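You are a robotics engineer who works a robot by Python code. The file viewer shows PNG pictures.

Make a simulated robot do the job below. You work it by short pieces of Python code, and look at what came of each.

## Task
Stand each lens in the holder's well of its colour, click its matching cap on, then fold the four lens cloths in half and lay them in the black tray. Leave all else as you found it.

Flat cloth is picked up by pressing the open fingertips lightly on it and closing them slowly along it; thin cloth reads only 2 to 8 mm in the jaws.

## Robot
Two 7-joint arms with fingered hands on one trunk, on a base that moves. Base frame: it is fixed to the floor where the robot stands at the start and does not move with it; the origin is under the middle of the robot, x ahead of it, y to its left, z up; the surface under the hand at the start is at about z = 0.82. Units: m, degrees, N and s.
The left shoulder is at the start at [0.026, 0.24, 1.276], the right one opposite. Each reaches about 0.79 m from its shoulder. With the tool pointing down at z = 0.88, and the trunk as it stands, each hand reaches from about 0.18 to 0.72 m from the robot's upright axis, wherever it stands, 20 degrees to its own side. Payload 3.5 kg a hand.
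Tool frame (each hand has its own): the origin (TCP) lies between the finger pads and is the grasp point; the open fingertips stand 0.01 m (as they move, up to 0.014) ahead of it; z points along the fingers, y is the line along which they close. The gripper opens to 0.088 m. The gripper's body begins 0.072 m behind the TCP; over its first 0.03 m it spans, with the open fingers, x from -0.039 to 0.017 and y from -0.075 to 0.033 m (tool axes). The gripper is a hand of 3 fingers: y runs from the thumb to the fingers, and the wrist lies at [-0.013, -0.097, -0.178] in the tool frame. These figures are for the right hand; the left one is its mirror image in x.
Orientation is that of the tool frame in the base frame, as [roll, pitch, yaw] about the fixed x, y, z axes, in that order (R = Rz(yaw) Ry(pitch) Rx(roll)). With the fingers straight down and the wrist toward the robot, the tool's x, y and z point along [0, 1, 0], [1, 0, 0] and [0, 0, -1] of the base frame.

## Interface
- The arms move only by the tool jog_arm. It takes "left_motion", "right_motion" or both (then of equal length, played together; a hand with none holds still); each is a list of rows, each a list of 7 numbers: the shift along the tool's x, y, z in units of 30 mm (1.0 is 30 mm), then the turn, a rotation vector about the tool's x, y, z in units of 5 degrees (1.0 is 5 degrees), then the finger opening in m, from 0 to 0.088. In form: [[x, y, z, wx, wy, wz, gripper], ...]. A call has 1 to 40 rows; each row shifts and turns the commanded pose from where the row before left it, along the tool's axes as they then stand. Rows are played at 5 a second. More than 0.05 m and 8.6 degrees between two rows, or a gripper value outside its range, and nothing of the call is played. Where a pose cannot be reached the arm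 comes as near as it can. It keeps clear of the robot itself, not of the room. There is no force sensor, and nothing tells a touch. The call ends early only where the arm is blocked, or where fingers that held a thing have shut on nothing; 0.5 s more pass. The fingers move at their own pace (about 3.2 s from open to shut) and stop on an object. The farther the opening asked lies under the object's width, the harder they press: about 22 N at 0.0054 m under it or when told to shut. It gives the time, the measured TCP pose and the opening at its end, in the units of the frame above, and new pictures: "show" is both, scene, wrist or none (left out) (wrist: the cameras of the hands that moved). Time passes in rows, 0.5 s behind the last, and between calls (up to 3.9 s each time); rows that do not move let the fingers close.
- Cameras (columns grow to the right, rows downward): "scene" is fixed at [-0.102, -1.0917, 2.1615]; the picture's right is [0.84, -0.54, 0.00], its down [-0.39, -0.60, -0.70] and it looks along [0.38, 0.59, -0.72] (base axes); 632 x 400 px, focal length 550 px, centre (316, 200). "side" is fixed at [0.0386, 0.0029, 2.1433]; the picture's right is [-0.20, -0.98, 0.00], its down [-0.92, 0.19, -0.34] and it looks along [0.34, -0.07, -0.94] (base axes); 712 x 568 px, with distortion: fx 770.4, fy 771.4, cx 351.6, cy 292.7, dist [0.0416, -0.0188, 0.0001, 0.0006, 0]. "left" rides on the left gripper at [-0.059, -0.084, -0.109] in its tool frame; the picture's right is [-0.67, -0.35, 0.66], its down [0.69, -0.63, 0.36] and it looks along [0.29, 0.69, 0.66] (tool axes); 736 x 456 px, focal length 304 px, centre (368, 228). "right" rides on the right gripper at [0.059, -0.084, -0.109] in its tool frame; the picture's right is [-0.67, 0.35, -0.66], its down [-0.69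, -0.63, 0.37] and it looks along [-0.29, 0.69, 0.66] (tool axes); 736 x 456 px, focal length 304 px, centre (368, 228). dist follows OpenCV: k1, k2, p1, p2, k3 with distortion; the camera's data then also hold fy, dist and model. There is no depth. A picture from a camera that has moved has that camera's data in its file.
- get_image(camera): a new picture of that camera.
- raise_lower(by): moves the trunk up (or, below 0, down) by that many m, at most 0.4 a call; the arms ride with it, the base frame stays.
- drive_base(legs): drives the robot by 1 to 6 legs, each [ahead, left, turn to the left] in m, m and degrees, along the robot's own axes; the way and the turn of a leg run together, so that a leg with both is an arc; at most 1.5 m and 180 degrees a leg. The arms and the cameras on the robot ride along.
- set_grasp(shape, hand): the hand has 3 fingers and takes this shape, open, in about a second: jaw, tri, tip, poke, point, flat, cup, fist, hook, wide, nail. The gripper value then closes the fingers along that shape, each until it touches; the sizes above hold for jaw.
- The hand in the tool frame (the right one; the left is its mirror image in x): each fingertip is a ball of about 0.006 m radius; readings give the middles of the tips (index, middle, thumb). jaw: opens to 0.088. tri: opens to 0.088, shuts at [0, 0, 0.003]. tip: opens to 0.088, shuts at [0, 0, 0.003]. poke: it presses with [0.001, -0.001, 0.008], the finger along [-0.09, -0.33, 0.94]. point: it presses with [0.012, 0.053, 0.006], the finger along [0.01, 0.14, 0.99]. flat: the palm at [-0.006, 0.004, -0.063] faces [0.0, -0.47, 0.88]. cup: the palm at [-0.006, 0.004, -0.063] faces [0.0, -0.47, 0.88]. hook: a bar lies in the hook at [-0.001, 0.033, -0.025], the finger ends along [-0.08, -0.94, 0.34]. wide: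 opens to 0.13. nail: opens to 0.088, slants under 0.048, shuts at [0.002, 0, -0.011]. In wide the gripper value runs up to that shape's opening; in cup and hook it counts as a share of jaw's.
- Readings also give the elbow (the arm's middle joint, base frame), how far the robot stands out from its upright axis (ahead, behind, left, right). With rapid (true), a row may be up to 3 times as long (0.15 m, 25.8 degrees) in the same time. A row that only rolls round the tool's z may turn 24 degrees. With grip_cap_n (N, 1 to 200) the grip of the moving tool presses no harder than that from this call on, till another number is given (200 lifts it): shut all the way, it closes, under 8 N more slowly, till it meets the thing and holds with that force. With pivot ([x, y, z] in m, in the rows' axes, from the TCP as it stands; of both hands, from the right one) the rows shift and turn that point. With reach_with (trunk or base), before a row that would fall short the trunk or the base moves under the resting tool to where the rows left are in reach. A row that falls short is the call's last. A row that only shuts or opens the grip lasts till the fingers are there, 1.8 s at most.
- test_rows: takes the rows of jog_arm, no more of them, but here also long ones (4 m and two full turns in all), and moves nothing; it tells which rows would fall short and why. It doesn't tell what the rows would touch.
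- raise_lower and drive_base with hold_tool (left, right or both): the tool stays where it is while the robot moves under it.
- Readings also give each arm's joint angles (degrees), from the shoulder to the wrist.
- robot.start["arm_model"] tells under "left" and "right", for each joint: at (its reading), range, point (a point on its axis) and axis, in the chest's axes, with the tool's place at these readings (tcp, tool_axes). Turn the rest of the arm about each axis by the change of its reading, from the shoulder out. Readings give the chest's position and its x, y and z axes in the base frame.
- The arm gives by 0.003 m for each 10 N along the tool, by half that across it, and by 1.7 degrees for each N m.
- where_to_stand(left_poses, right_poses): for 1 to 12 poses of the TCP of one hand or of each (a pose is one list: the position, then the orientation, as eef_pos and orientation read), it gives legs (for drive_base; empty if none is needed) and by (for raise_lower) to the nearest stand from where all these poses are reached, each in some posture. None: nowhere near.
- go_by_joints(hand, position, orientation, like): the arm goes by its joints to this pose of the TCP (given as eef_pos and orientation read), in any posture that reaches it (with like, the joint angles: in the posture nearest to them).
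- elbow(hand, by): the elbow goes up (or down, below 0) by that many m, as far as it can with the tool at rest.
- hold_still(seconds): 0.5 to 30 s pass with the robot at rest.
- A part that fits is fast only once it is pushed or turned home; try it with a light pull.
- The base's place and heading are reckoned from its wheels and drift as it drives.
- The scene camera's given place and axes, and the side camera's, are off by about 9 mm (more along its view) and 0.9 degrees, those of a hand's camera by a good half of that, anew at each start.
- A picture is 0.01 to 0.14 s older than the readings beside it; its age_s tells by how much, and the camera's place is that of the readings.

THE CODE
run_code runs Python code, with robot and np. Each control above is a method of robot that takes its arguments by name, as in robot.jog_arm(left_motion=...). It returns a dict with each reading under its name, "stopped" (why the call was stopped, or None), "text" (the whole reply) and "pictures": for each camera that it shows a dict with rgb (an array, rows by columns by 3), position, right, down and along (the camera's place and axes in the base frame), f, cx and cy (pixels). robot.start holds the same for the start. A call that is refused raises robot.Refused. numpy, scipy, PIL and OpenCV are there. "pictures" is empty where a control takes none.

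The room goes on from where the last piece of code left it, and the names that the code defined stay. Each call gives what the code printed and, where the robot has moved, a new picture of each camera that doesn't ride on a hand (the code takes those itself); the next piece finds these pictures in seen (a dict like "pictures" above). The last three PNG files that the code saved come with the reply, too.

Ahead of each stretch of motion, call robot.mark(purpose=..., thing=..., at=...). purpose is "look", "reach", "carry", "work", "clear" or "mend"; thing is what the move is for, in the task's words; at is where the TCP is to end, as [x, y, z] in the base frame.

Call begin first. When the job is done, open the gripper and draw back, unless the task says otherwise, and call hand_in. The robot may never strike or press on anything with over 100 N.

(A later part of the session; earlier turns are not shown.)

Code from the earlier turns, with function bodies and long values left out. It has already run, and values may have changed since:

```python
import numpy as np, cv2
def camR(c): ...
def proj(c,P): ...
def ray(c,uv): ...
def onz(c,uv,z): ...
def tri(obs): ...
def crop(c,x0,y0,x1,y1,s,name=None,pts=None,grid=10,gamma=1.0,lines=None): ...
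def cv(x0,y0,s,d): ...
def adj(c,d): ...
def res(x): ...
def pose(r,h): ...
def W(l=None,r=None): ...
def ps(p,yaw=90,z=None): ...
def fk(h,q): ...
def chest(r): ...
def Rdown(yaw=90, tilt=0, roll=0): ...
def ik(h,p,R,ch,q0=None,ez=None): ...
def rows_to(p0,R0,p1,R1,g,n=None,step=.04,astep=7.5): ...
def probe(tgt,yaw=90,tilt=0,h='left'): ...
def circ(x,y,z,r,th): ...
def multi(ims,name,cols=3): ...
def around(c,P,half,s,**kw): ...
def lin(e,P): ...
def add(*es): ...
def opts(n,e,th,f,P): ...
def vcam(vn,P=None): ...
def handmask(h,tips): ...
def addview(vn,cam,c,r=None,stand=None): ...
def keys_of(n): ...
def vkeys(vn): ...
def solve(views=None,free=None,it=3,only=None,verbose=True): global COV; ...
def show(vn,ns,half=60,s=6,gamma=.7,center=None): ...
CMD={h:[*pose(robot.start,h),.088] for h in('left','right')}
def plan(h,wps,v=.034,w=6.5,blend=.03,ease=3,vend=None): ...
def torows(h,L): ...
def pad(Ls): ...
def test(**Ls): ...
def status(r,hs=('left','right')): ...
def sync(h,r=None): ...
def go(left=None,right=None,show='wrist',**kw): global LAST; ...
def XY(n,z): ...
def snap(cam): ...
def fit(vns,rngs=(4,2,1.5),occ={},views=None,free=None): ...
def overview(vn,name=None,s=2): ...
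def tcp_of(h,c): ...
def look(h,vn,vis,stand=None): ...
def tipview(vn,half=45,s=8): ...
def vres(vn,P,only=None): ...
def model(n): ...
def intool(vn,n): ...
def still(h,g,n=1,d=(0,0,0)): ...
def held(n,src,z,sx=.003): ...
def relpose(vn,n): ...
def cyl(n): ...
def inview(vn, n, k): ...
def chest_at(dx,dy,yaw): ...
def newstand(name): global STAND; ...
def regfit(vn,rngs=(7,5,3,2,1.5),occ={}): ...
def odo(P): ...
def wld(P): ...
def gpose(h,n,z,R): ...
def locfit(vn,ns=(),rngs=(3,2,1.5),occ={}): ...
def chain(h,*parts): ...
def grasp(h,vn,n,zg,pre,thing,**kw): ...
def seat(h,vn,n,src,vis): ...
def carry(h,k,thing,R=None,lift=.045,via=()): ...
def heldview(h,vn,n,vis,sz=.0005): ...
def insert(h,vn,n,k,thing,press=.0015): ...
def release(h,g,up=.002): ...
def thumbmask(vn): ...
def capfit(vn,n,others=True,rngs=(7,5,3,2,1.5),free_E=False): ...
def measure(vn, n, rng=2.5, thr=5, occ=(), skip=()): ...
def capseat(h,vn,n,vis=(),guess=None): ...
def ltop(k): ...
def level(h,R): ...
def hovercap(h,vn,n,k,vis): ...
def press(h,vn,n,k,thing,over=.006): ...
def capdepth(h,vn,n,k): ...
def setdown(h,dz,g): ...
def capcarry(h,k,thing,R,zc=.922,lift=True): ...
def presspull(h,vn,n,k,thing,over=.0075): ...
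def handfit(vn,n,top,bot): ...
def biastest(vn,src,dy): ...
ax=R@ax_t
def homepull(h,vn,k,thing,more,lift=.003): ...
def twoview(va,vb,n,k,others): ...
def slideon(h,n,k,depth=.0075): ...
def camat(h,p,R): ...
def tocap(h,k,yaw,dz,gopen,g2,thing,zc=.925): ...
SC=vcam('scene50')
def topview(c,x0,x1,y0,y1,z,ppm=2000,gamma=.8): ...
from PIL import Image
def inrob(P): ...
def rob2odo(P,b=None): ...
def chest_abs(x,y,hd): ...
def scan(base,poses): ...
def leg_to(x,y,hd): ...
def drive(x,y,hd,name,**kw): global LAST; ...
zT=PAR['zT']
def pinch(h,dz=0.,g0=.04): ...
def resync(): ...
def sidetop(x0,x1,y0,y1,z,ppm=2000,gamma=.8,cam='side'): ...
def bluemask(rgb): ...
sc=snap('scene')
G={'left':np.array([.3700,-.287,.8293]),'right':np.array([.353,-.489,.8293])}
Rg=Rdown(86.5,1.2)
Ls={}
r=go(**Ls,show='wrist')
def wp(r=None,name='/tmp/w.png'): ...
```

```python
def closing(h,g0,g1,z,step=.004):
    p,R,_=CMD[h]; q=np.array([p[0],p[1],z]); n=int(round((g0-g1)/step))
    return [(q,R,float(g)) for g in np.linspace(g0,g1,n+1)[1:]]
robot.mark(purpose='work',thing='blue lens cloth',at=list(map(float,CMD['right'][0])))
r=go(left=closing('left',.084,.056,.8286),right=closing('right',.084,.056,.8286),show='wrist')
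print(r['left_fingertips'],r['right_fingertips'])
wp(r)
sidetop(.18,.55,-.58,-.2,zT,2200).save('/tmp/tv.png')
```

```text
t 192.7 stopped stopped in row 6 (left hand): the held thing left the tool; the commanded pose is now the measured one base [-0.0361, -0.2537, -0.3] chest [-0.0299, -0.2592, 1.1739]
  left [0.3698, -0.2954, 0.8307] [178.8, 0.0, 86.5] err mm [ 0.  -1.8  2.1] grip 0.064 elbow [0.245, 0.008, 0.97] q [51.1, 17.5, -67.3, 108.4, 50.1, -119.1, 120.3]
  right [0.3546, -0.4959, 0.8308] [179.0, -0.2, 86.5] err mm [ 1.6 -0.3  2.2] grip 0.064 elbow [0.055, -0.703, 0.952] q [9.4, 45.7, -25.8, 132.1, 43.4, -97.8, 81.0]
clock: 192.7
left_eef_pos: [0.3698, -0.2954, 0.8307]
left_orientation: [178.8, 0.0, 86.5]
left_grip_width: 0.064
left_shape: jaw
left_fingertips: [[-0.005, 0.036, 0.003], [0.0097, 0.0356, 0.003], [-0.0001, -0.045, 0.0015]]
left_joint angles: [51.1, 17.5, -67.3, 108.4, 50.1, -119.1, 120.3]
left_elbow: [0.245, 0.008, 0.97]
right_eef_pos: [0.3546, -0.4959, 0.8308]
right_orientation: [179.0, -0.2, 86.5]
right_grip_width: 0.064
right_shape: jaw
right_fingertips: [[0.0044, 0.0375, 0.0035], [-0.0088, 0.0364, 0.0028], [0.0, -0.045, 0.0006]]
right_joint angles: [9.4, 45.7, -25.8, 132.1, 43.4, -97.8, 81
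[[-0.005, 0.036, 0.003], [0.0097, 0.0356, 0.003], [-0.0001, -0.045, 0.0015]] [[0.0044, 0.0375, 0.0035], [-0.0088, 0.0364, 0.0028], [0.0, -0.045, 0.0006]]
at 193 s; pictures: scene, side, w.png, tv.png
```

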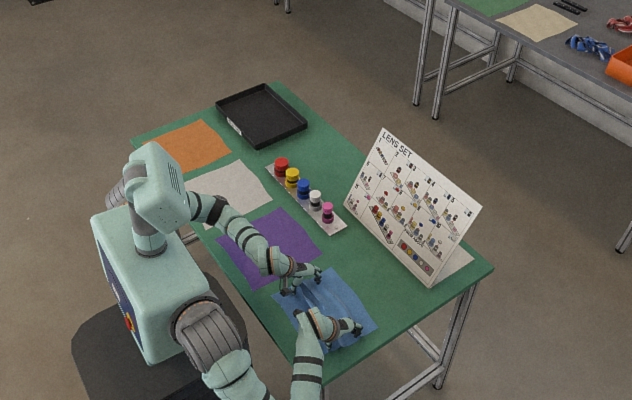

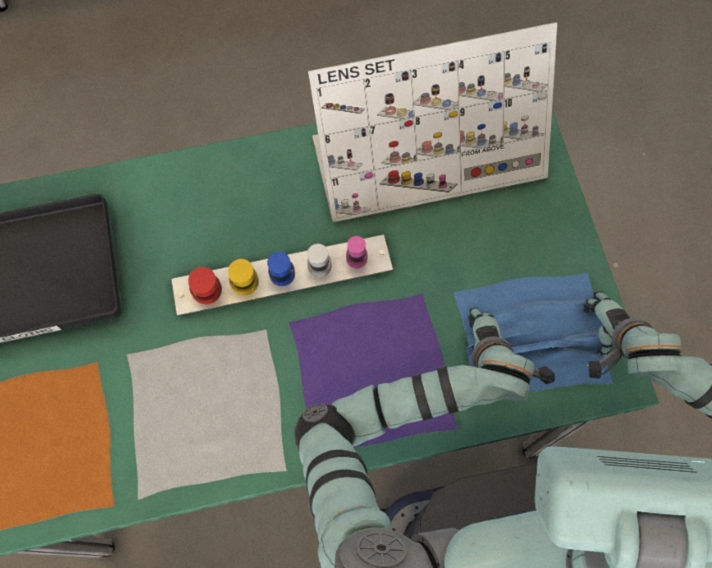

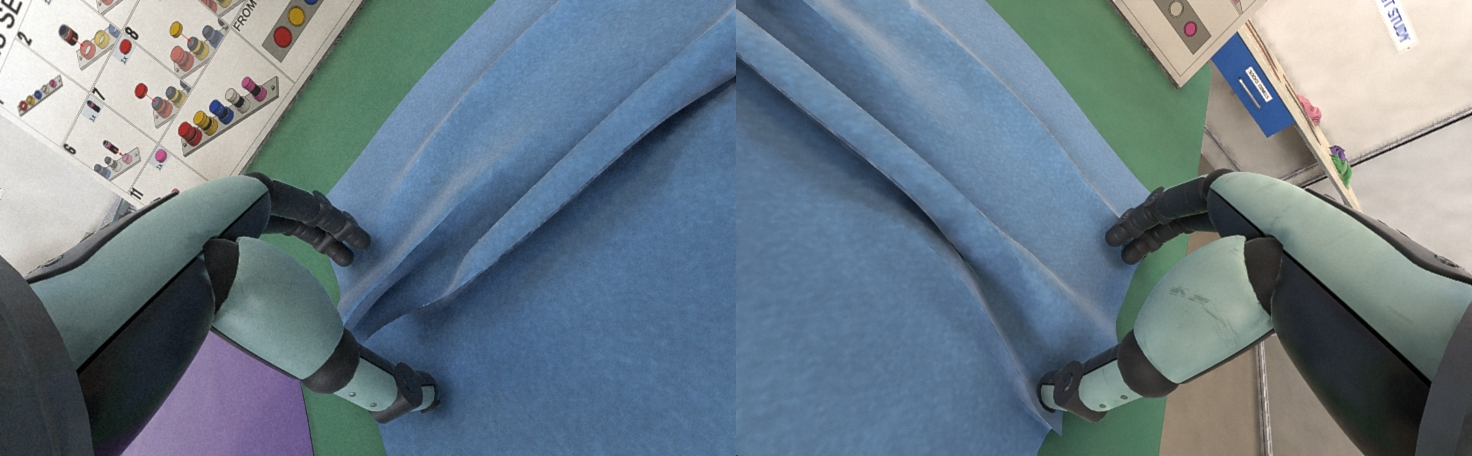

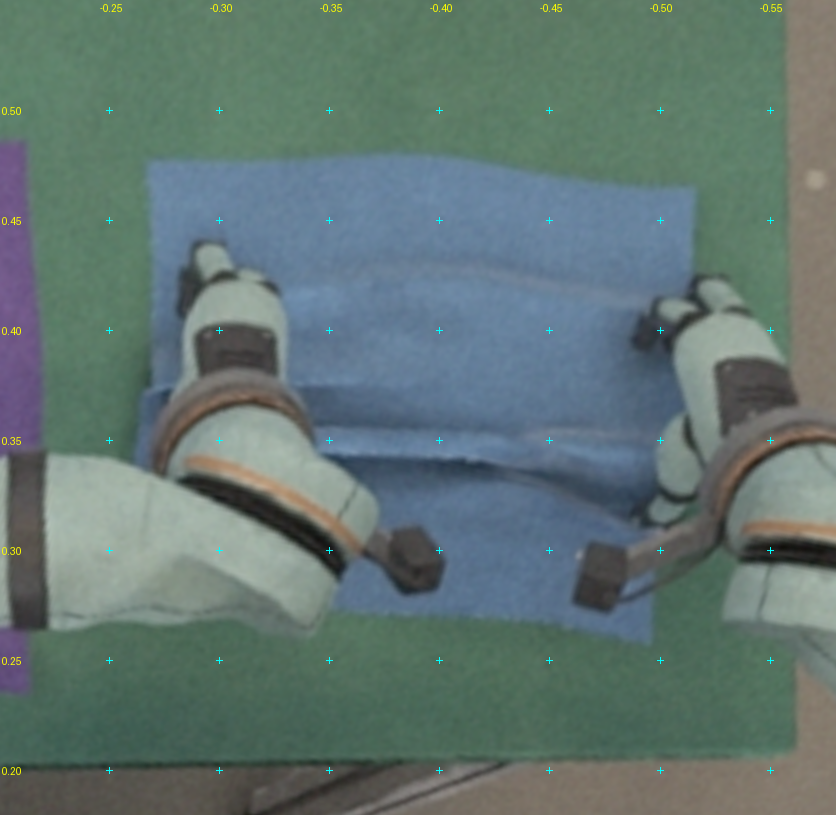

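```python
P=r['pictures']
multi([crop(P['left'],280,180,520,456,3,gamma=.8),crop(P['right'],216,180,456,456,3,gamma=.8)],'/tmp/w2.png',2)
sc=snap('scene'); crop(sc,255,255,390,375,8,'/tmp/sc.png')
print(robot.start.keys())
```

```text
dict_keys(['stopped', 'text', 'clock', 'left_eef_pos', 'left_orientation', 'left_grip_width', 'left_shape', 'left_fingertips', 'left_joint angles', 'left_elbow', 'right_eef_pos', 'right_orientation', 'right_grip_width', 'right_shape', 'right_fingertips', 'right_joint angles', 'right_elbow', 'trunk travel left (down, up)', 'robot x, y, heading', 'stands out', 'chest position', 'chest axes', 'pictures', 'arm_model'])
at 193 s; pictures: w2.png, sc.png
```

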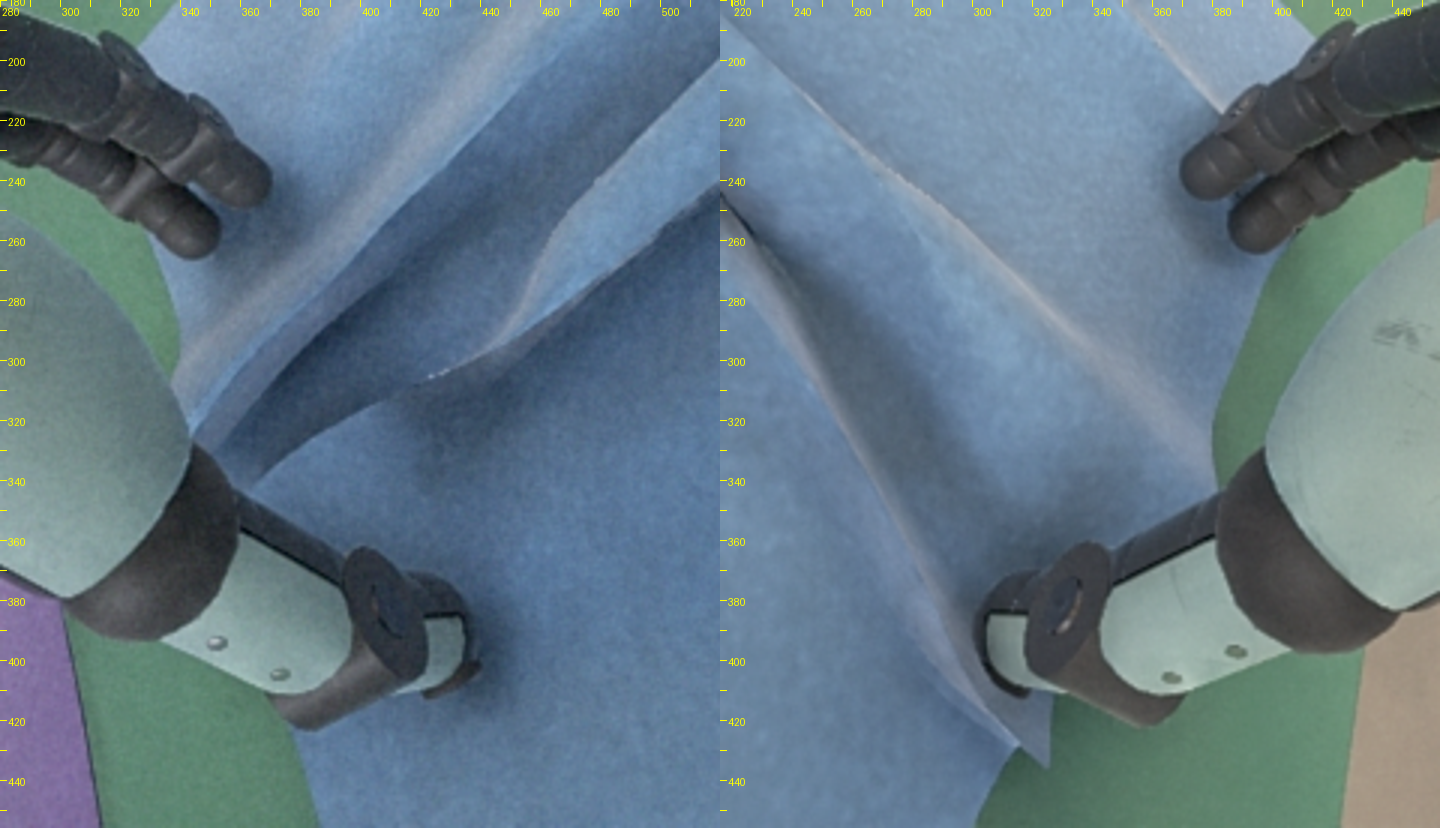

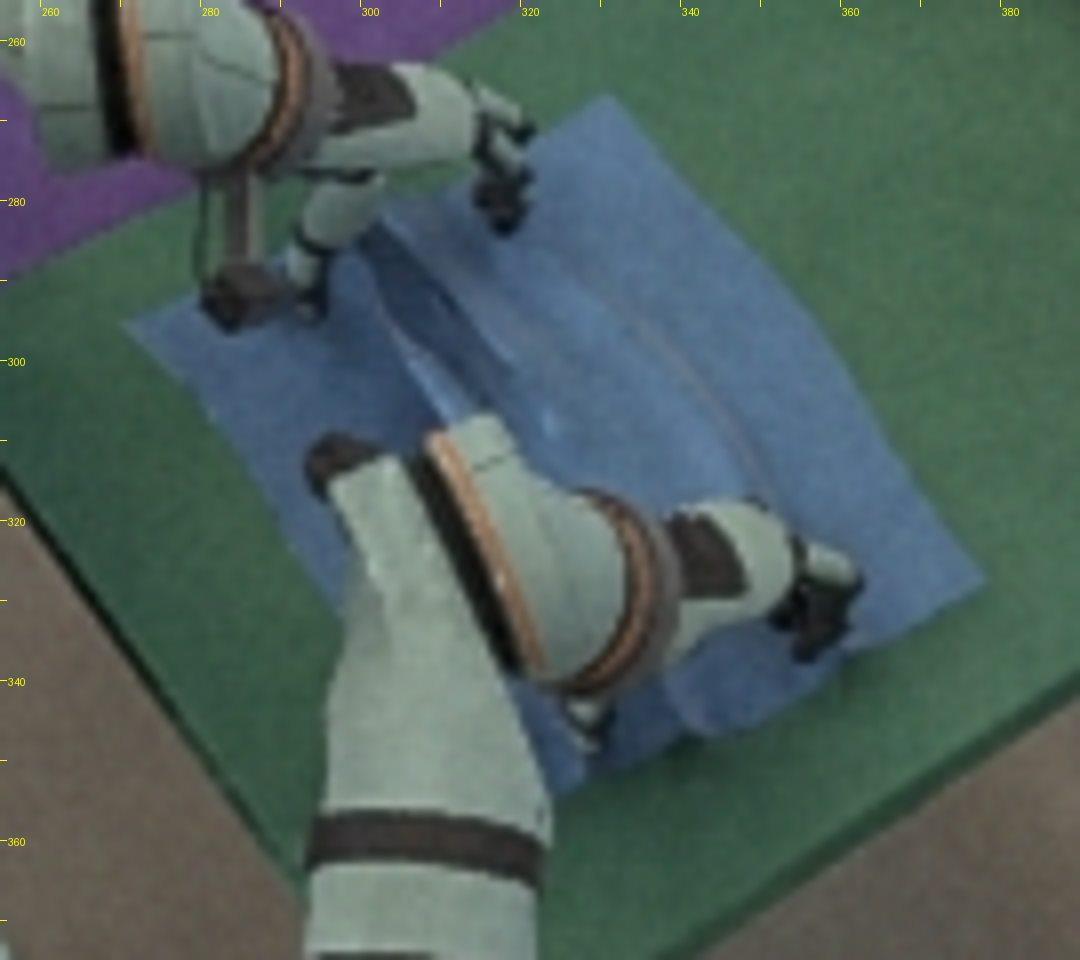

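```python
print(resync())
Ls={}
for h,dx in(('left',.010),('right',.005)):
    p,R,_=CMD[h]; CMD[h][2]=.064; d=R[:,1]*[1,1,0]*dx
    a=np.array([p[0],p[1],.834]); b=a+d; c=np.array([b[0],b[1],.8293])
    Ls[h]=[(a,R,.064),(b,R,.064),(c+[0,0,.0015],R,.064),(c,R,.064),(c,R,.064)]+[(c,R,0)]*14
robot.mark(purpose='work',thing='blue lens cloth',at=list(map(float,Ls['right'][-1][0])))
r=go(**Ls,show='wrist',grip_cap_n=7)
print(r['left_fingertips'],r['right_fingertips'])
P=wp(r)
multi([crop(P['left'],280,180,520,456,3,gamma=.8),crop(P['right'],216,180,456,456,3,gamma=.8)],'/tmp/w2.png',2)
sidetop(.18,.55,-.58,-.2,zT,2200).save('/tmp/tv.png')
```

```text
{'left': array([ 0.3728, -0.2951,  0.8309]), 'right': array([ 0.3562, -0.496 ,  0.8303])}
t 199.4 stopped None base [-0.0361, -0.2537, -0.3] chest [-0.0306, -0.259, 1.1741]
  left [0.3802, -0.2956, 0.8302] [178.8, 0.1, 86.5] err mm [-2.6  0.1  0.9] grip 0.0048 elbow [0.249, 0.008, 0.974] q [52.0, 17.7, -66.9, 106.4, 49.7, -116.5, 118.4]
  right [0.3601, -0.4959, 0.8314] [178.9, -0.1, 86.5] err mm [-1.1  0.4  2.1] grip 0.0 elbow [0.059, -0.701, 0.952] q [10.3, 45.4, -25.8, 131.1, 43.7, -97.7, 80.6]
[[-0.0048, -0.0056, 0.0004], [0.0092, 0.0067, 0.0022], [0.0001, -0.0128, 0.0028]] [[0.0041, -0.0034, 0.0026], [-0.0088, -0.0013, 0.0032], [0.0009, -0.0142, 0.0024]]
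at 199 s; pictures: scene, side, w.png, w2.png, tv.png
```

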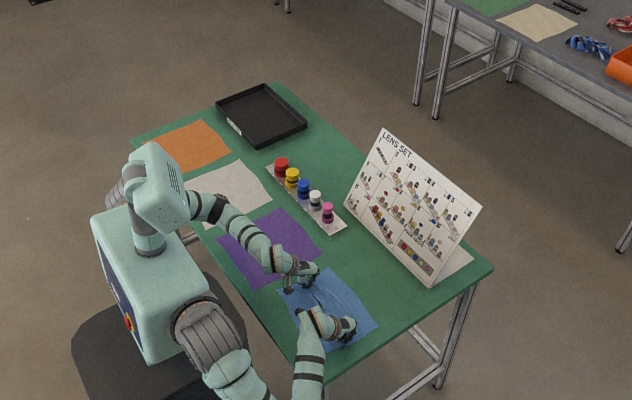

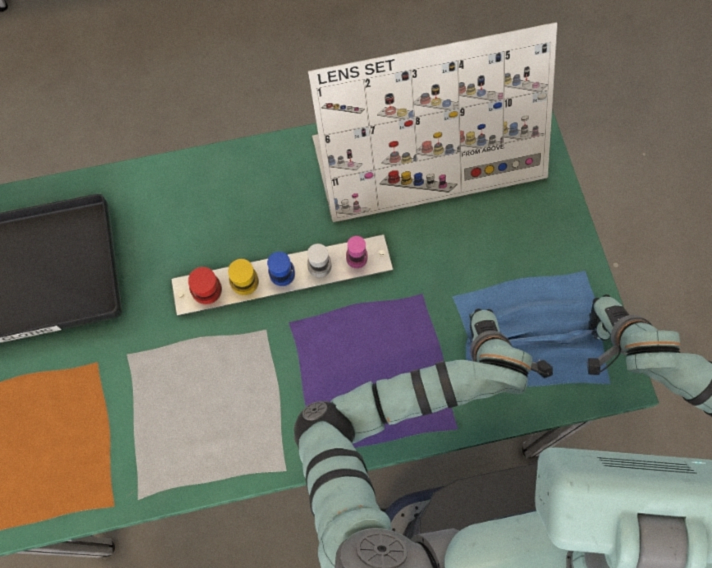

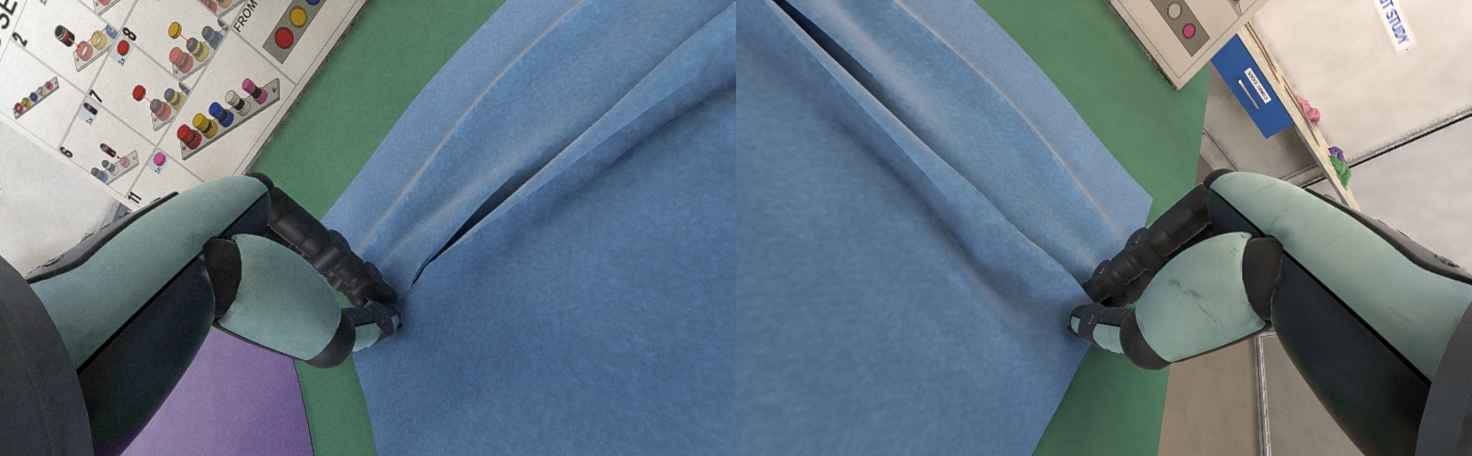

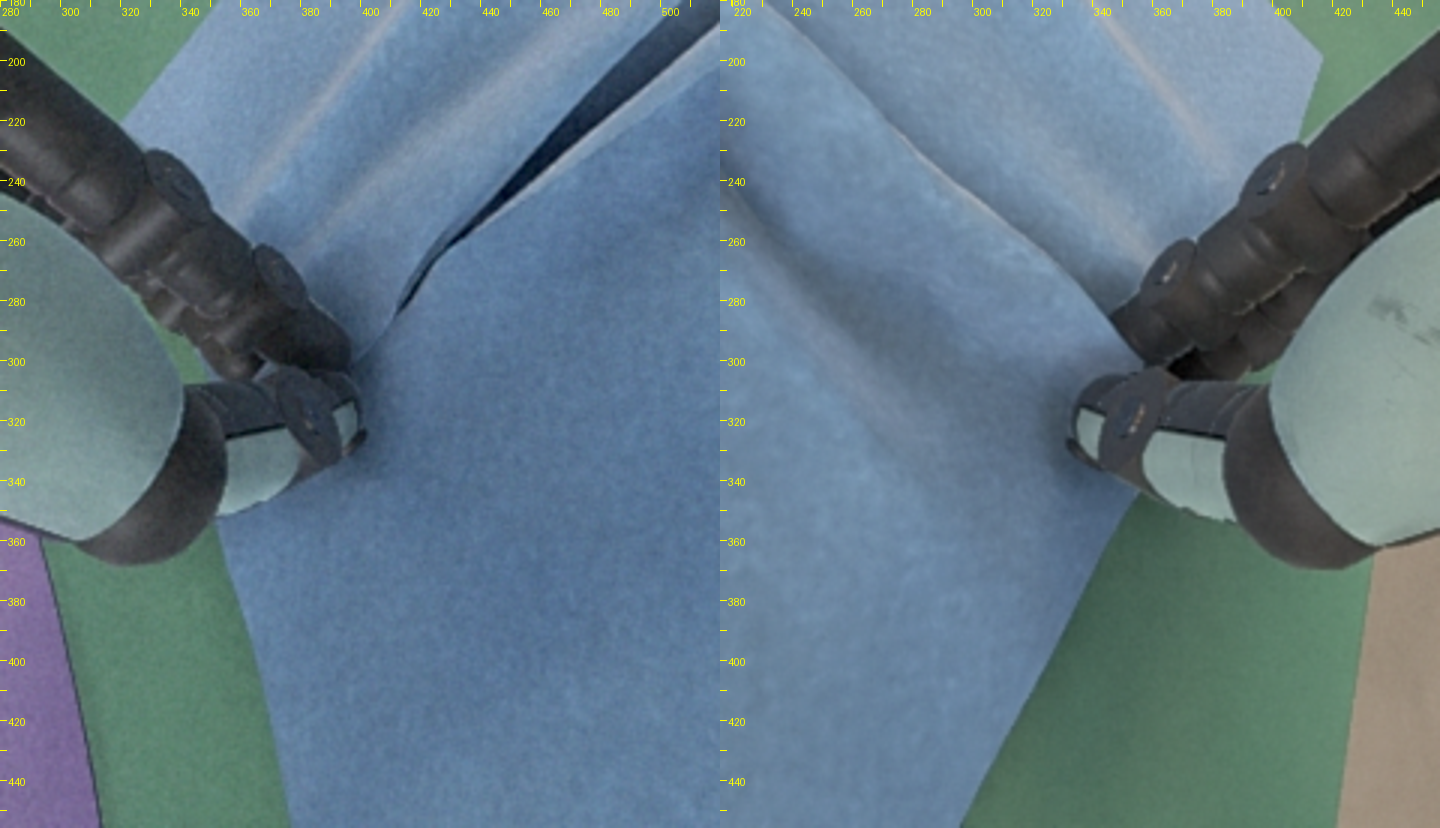

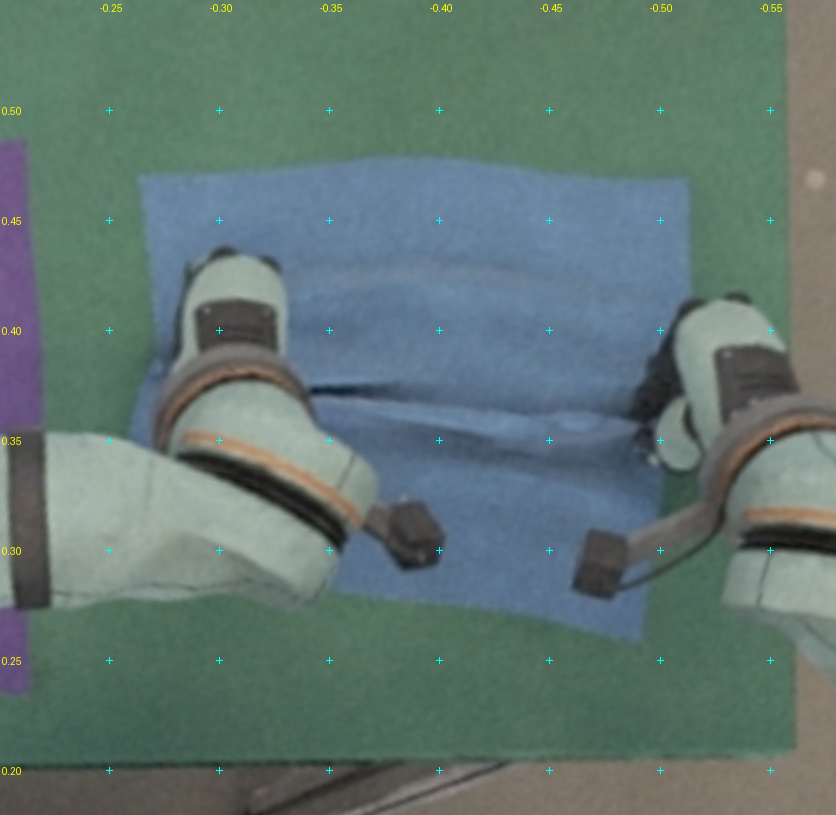

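```python
Ls={}
for h in('left','right'):
    p,R,_=CMD[h]
    Ls[h]=plan(h,[(p+[0,0,.04],None,0,.008)],ease=2)
robot.mark(purpose='work',thing='blue lens cloth',at=list(map(float,Ls['right'][-1][0])))
r=go(**Ls,show='wrist')
print(r['left_fingertips'],r['right_fingertips'])
P=wp(r)
multi([crop(P['left'],280,180,520,456,3,gamma=.8),crop(P['right'],216,180,456,456,3,gamma=.8)],'/tmp/w2.png',2)
sc=snap('scene'); crop(sc,255,245,390,375,8,'/tmp/sc.png')
```

```text
t 201.1 stopped stopped in row 7 (left hand): the held thing left the tool; the commanded pose is now the measured one base [-0.0361, -0.2537, -0.3] chest [-0.0295, -0.259, 1.1739]
  left [0.3804, -0.2953, 0.8689] [178.7, 0.0, 86.5] err mm [-2.4  0.4 -0.4] grip 0.0 elbow [0.254, 0.003, 0.98] q [53.3, 16.9, -62.3, 110.6, 56.9, -125.9, 120.9]
  right [0.3598, -0.4957, 0.8694] [178.9, -0.2, 86.5] err mm [-1.4  0.6  0.1] grip 0.0 elbow [0.073, -0.704, 0.958] q [13.0, 46.0, -22.1, 135.8, 52.7, -107.2, 84.4]
clock: 201.1
left_eef_pos: [0.3804, -0.2953, 0.8689]
left_orientation: [178.7, 0.0, 86.5]
left_grip_width: 0.0
left_shape: jaw
left_fingertips: [[-0.0047, 0.0019, 0.0046], [0.0093, 0.002, 0.0042], [-0.0005, -0.0068, 0.0028]]
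left_joint angles: [53.3, 16.9, -62.3, 110.6, 56.9, -125.9, 120.9]
left_elbow: [0.254, 0.003, 0.98]
right_eef_pos: [0.3598, -0.4957, 0.8694]
right_orientation: [178.9, -0.2, 86.5]
right_grip_width: 0.0
right_shape: jaw
right_fingertips: [[0.0041, -0.0034, 0.0026], [-0.0088, -0.0025, 0.0037], [0.0009, -0.0142, 0.0024]]
right_joint angles: [13.0, 46.0, -22.1, 135.8, 52.7, -1
[[-0.0047, 0.0019, 0.0046], [0.0093, 0.002, 0.0042], [-0.0005, -0.0068, 0.0028]] [[0.0041, -0.0034, 0.0026], [-0.0088, -0.0025, 0.0037], [0.0009, -0.0142, 0.0024]]
at 201 s; pictures: scene, side, w.png, w2.png, sc.png
```

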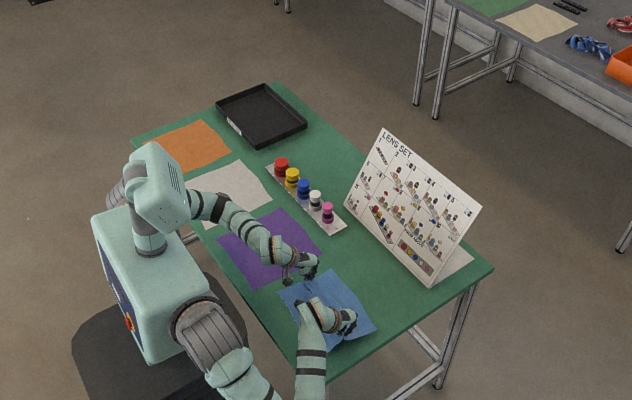

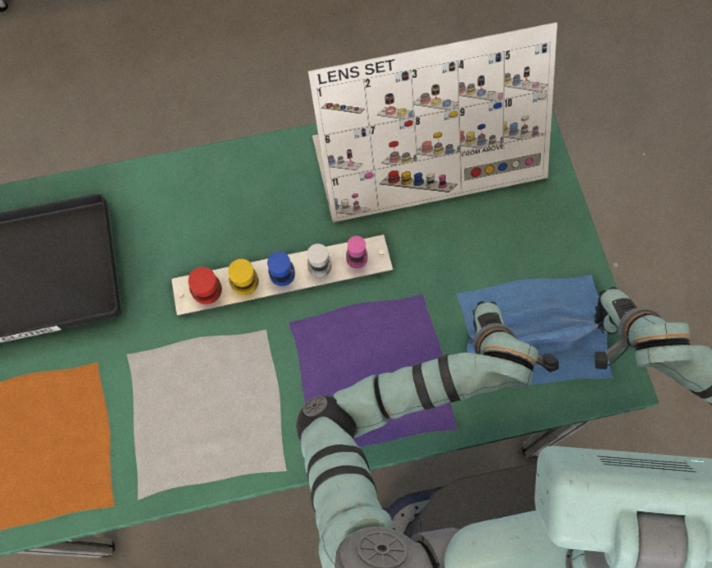

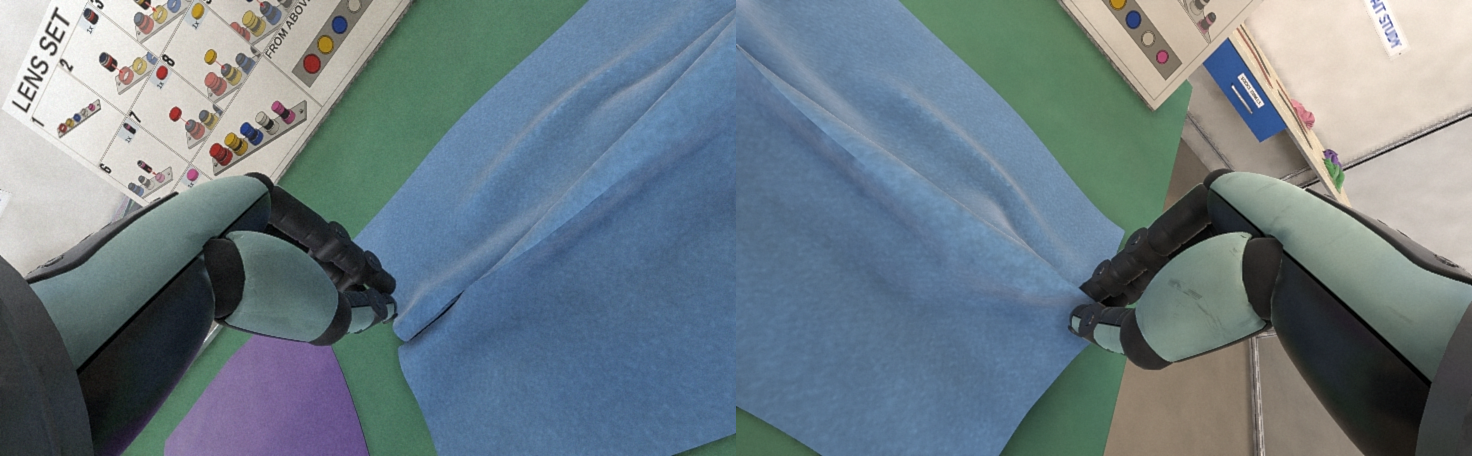

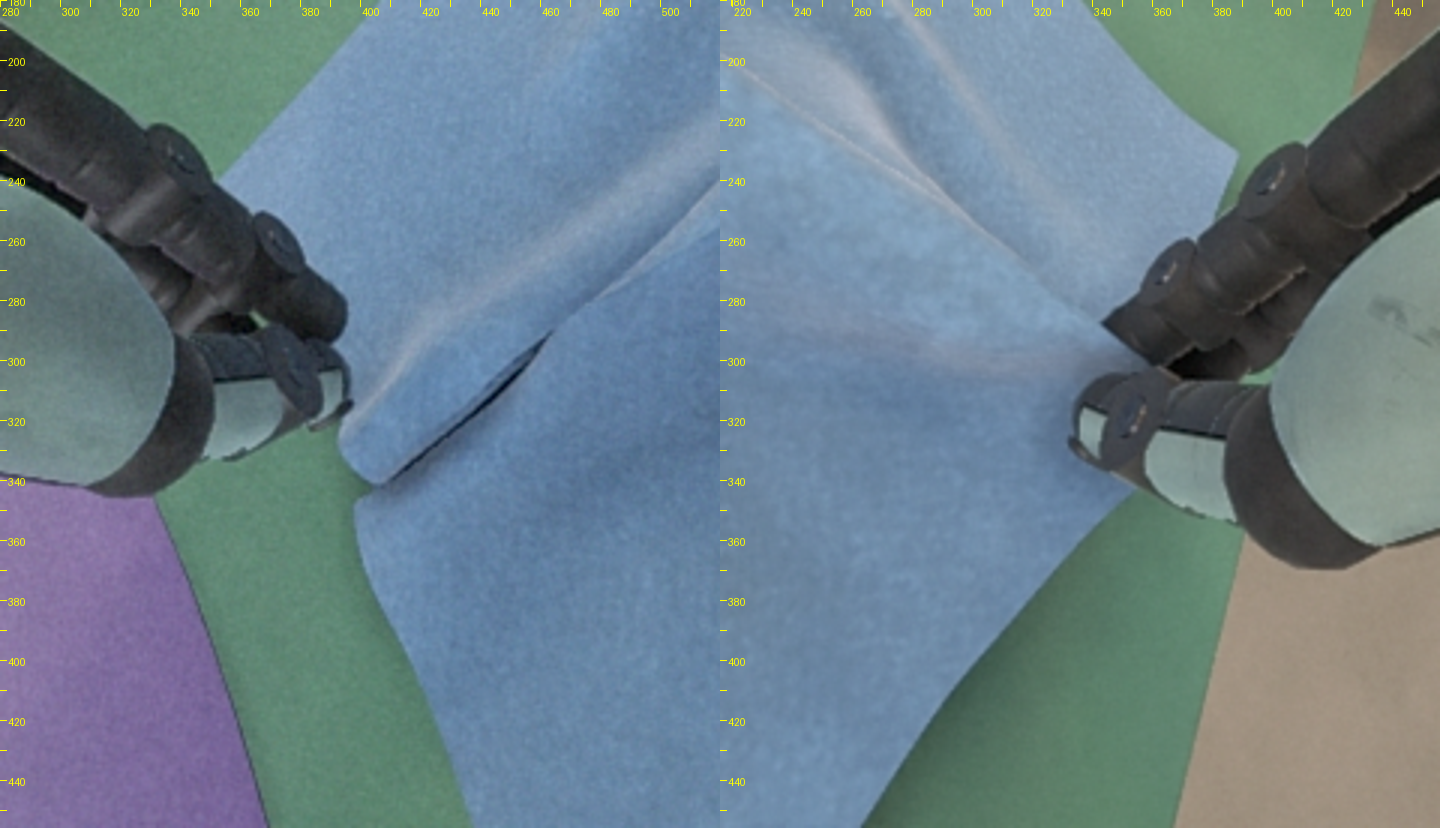

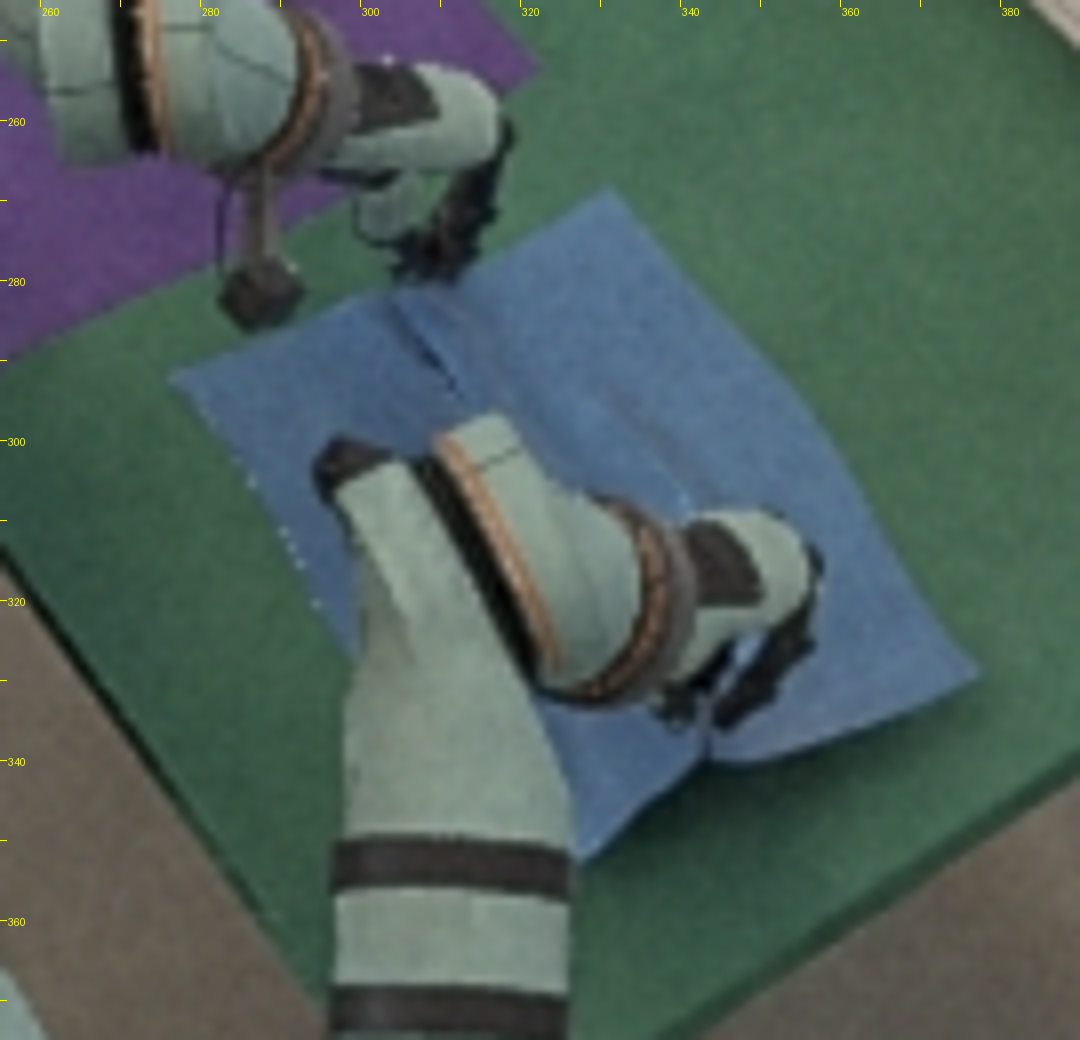

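```python
P0=P
print(resync())
P=wp()
multi([crop(P0['right'],256,200,456,456,4,gamma=.8),crop(P['right'],256,200,456,456,4,gamma=.8)],'/tmp/w2.png',2)
print(np.abs(P0['right']['rgb'].astype(int)-P['right']['rgb']).mean())
vl=look('left','C_l3',[]); vr=look('right','C_r3',[])
multi([topview(vcam('C_l3'),.22,.52,-.55,-.22,zT,2200),sidetop(.22,.52,-.55,-.22,zT,2200)],'/tmp/tv.png',2)
print(onz(SC,[(331,268),(377.5,329),(276,292),(327,352.5)],zT))
```

```text
{'left': array([ 0.3807, -0.2952,  0.8704]), 'right': array([ 0.3602, -0.4964,  0.8695])}
8.030126692410374
C_l3 tcp [ 0.3805 -0.2953  0.8689] minus cmd mm [-0.3 -0.1 -1.5] deg [-0.06 -0.02  0.02]
C_r3 tcp [ 0.3599 -0.4959  0.8693] minus cmd mm [-0.3  0.4 -0.2] deg [0.07 0.08 0.05]
[[ 0.4743 -0.2706  0.819 ]
 [ 0.4598 -0.5164  0.819 ]
 [ 0.2906 -0.2499  0.819 ]
 [ 0.3031 -0.4956  0.819 ]]
at 201 s; pictures: scene, side, w.png, w2.png, tv.png
```

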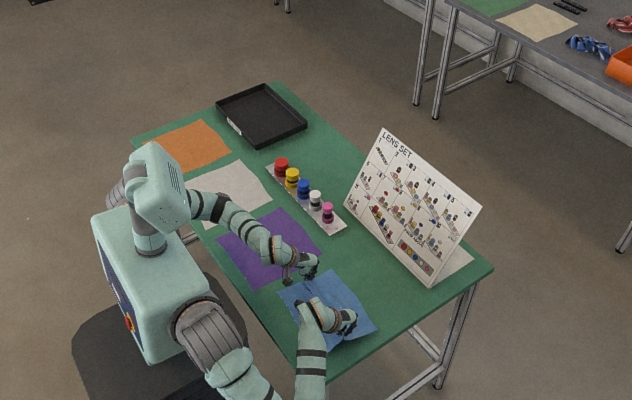

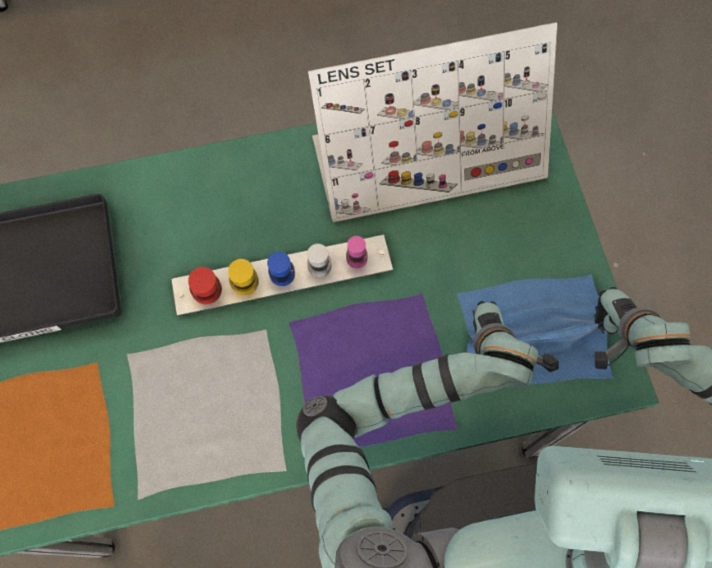

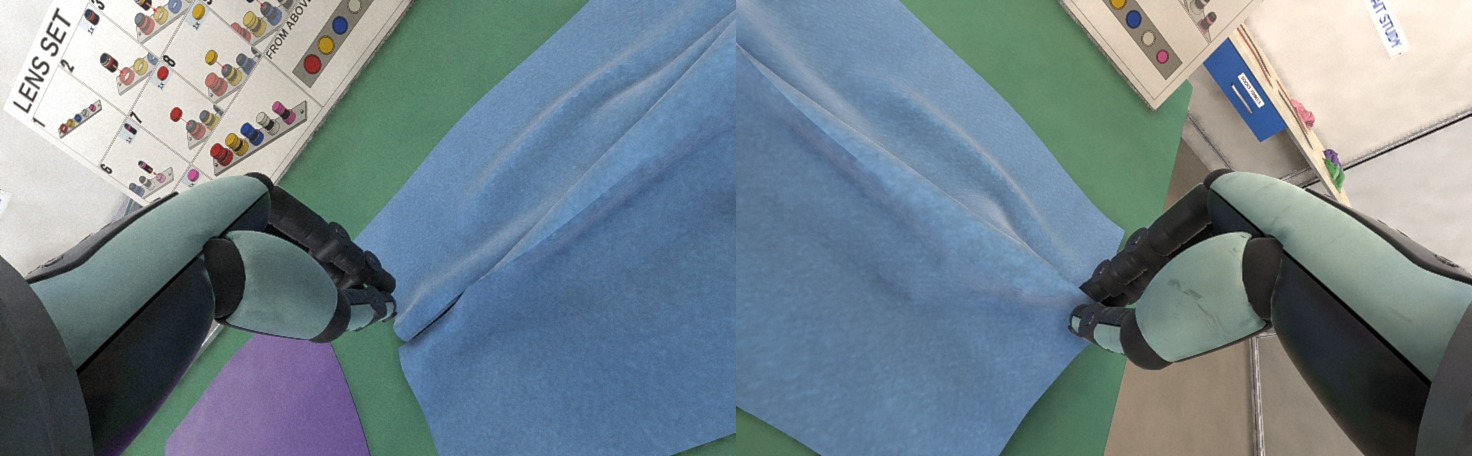

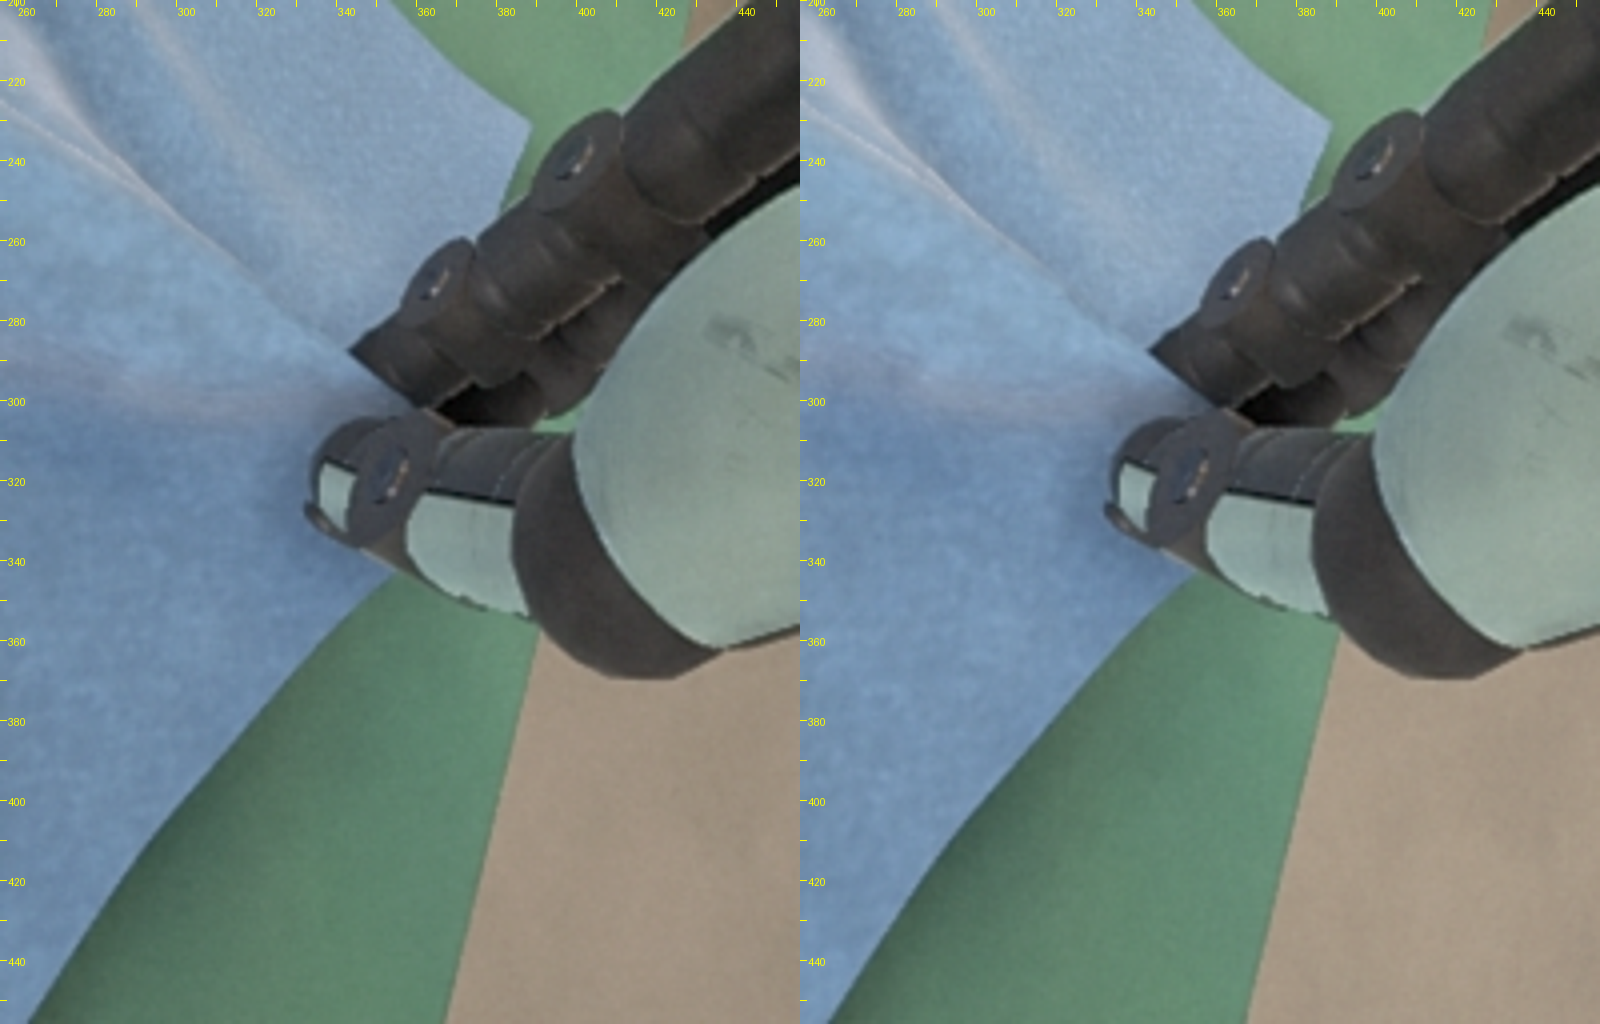

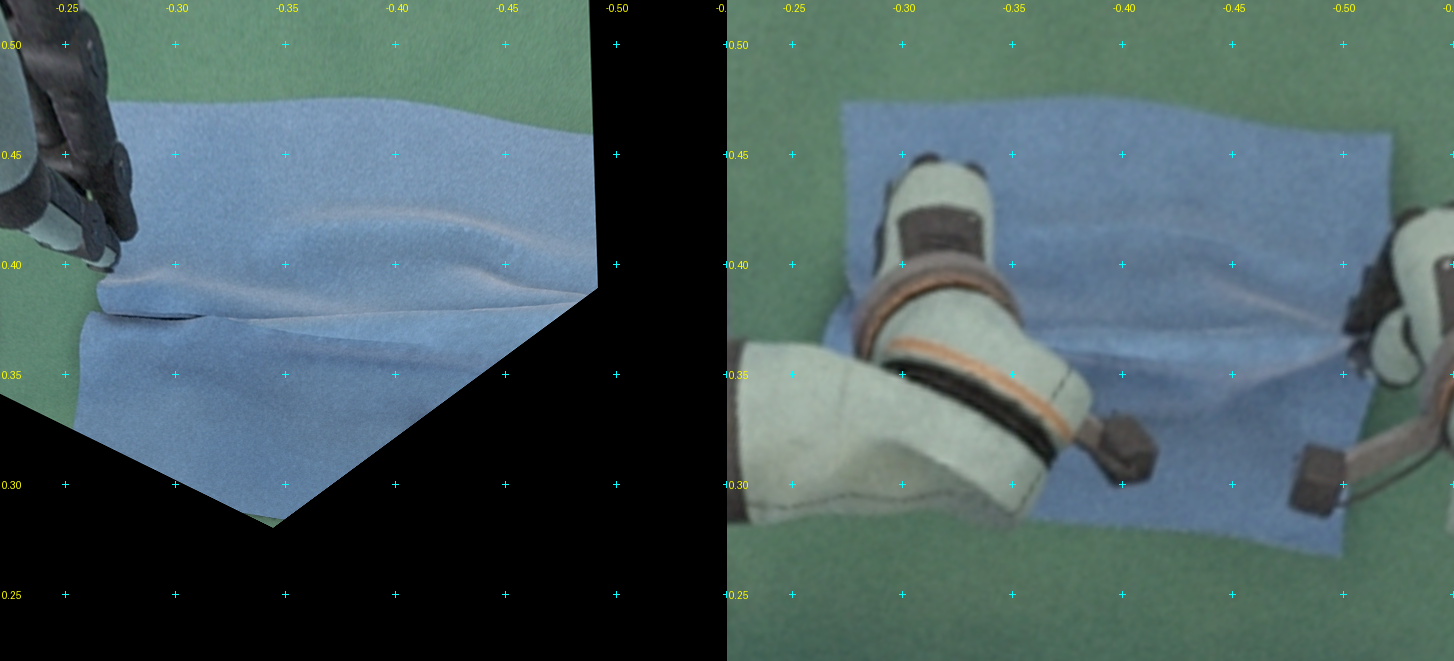

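```python
h='left'; CMD[h][2]=0; CMD['right'][2]=0
g=odo([.373,-.294,.829]); Rg=Rdown(86.5,1.2)
L=[(g+[0,0,.036],Rg,.01),(g+[0,0,.028],Rg,.02),(g+[0,0,.022],Rg,.03),(g+[0,0,.022],Rg,.038),(g+[0,0,.012],Rg,.038),(g+[0,0,.005],Rg,.038),(g+[0,0,.002],Rg,.038),(g,Rg,.038),(g,Rg,.038)]
for op,dz in((.044,0),(.05,0),(.056,0),(.062,0),(.068,0),(.074,-.0003),(.08,-.0007),(.086,-.0013),(.086,-.0013),(.086,-.0013)):
    L.append((g+[0,0,dz],Rg,op))
robot.mark(purpose='mend',thing='blue lens cloth',at=list(map(float,g)))
r=go(left=L,show='wrist',grip_cap_n=200)
print(r['left_fingertips'],r['right_fingertips'])
P=wp(r)
sidetop(.18,.55,-.58,-.2,zT,2200).save('/tmp/tv.png')
sc=snap('scene'); crop(sc,255,245,390,375,8,'/tmp/sc.png')
```

```text
t 211.9 stopped None base [-0.0361, -0.2537, -0.3] chest [-0.0305, -0.2589, 1.1739]
  left [0.3726, -0.3007, 0.829] [178.5, 0.0, 86.6] err mm [-0.2 -0.1  1.3] grip 0.0751 elbow [0.245, 0.003, 0.97] q [51.2, 16.4, -67.3, 106.7, 49.1, -118.2, 119.7]
[[-0.0049, 0.049, 0.002], [0.0082, 0.0489, 0.0029], [-0.0015, -0.0469, 0.001]] [[0.0041, -0.0034, 0.0026], [-0.0088, -0.0025, 0.0037], [0.0009, -0.0142, 0.0024]]
at 215 s; pictures: scene, side, w.png, tv.png, sc.png
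```

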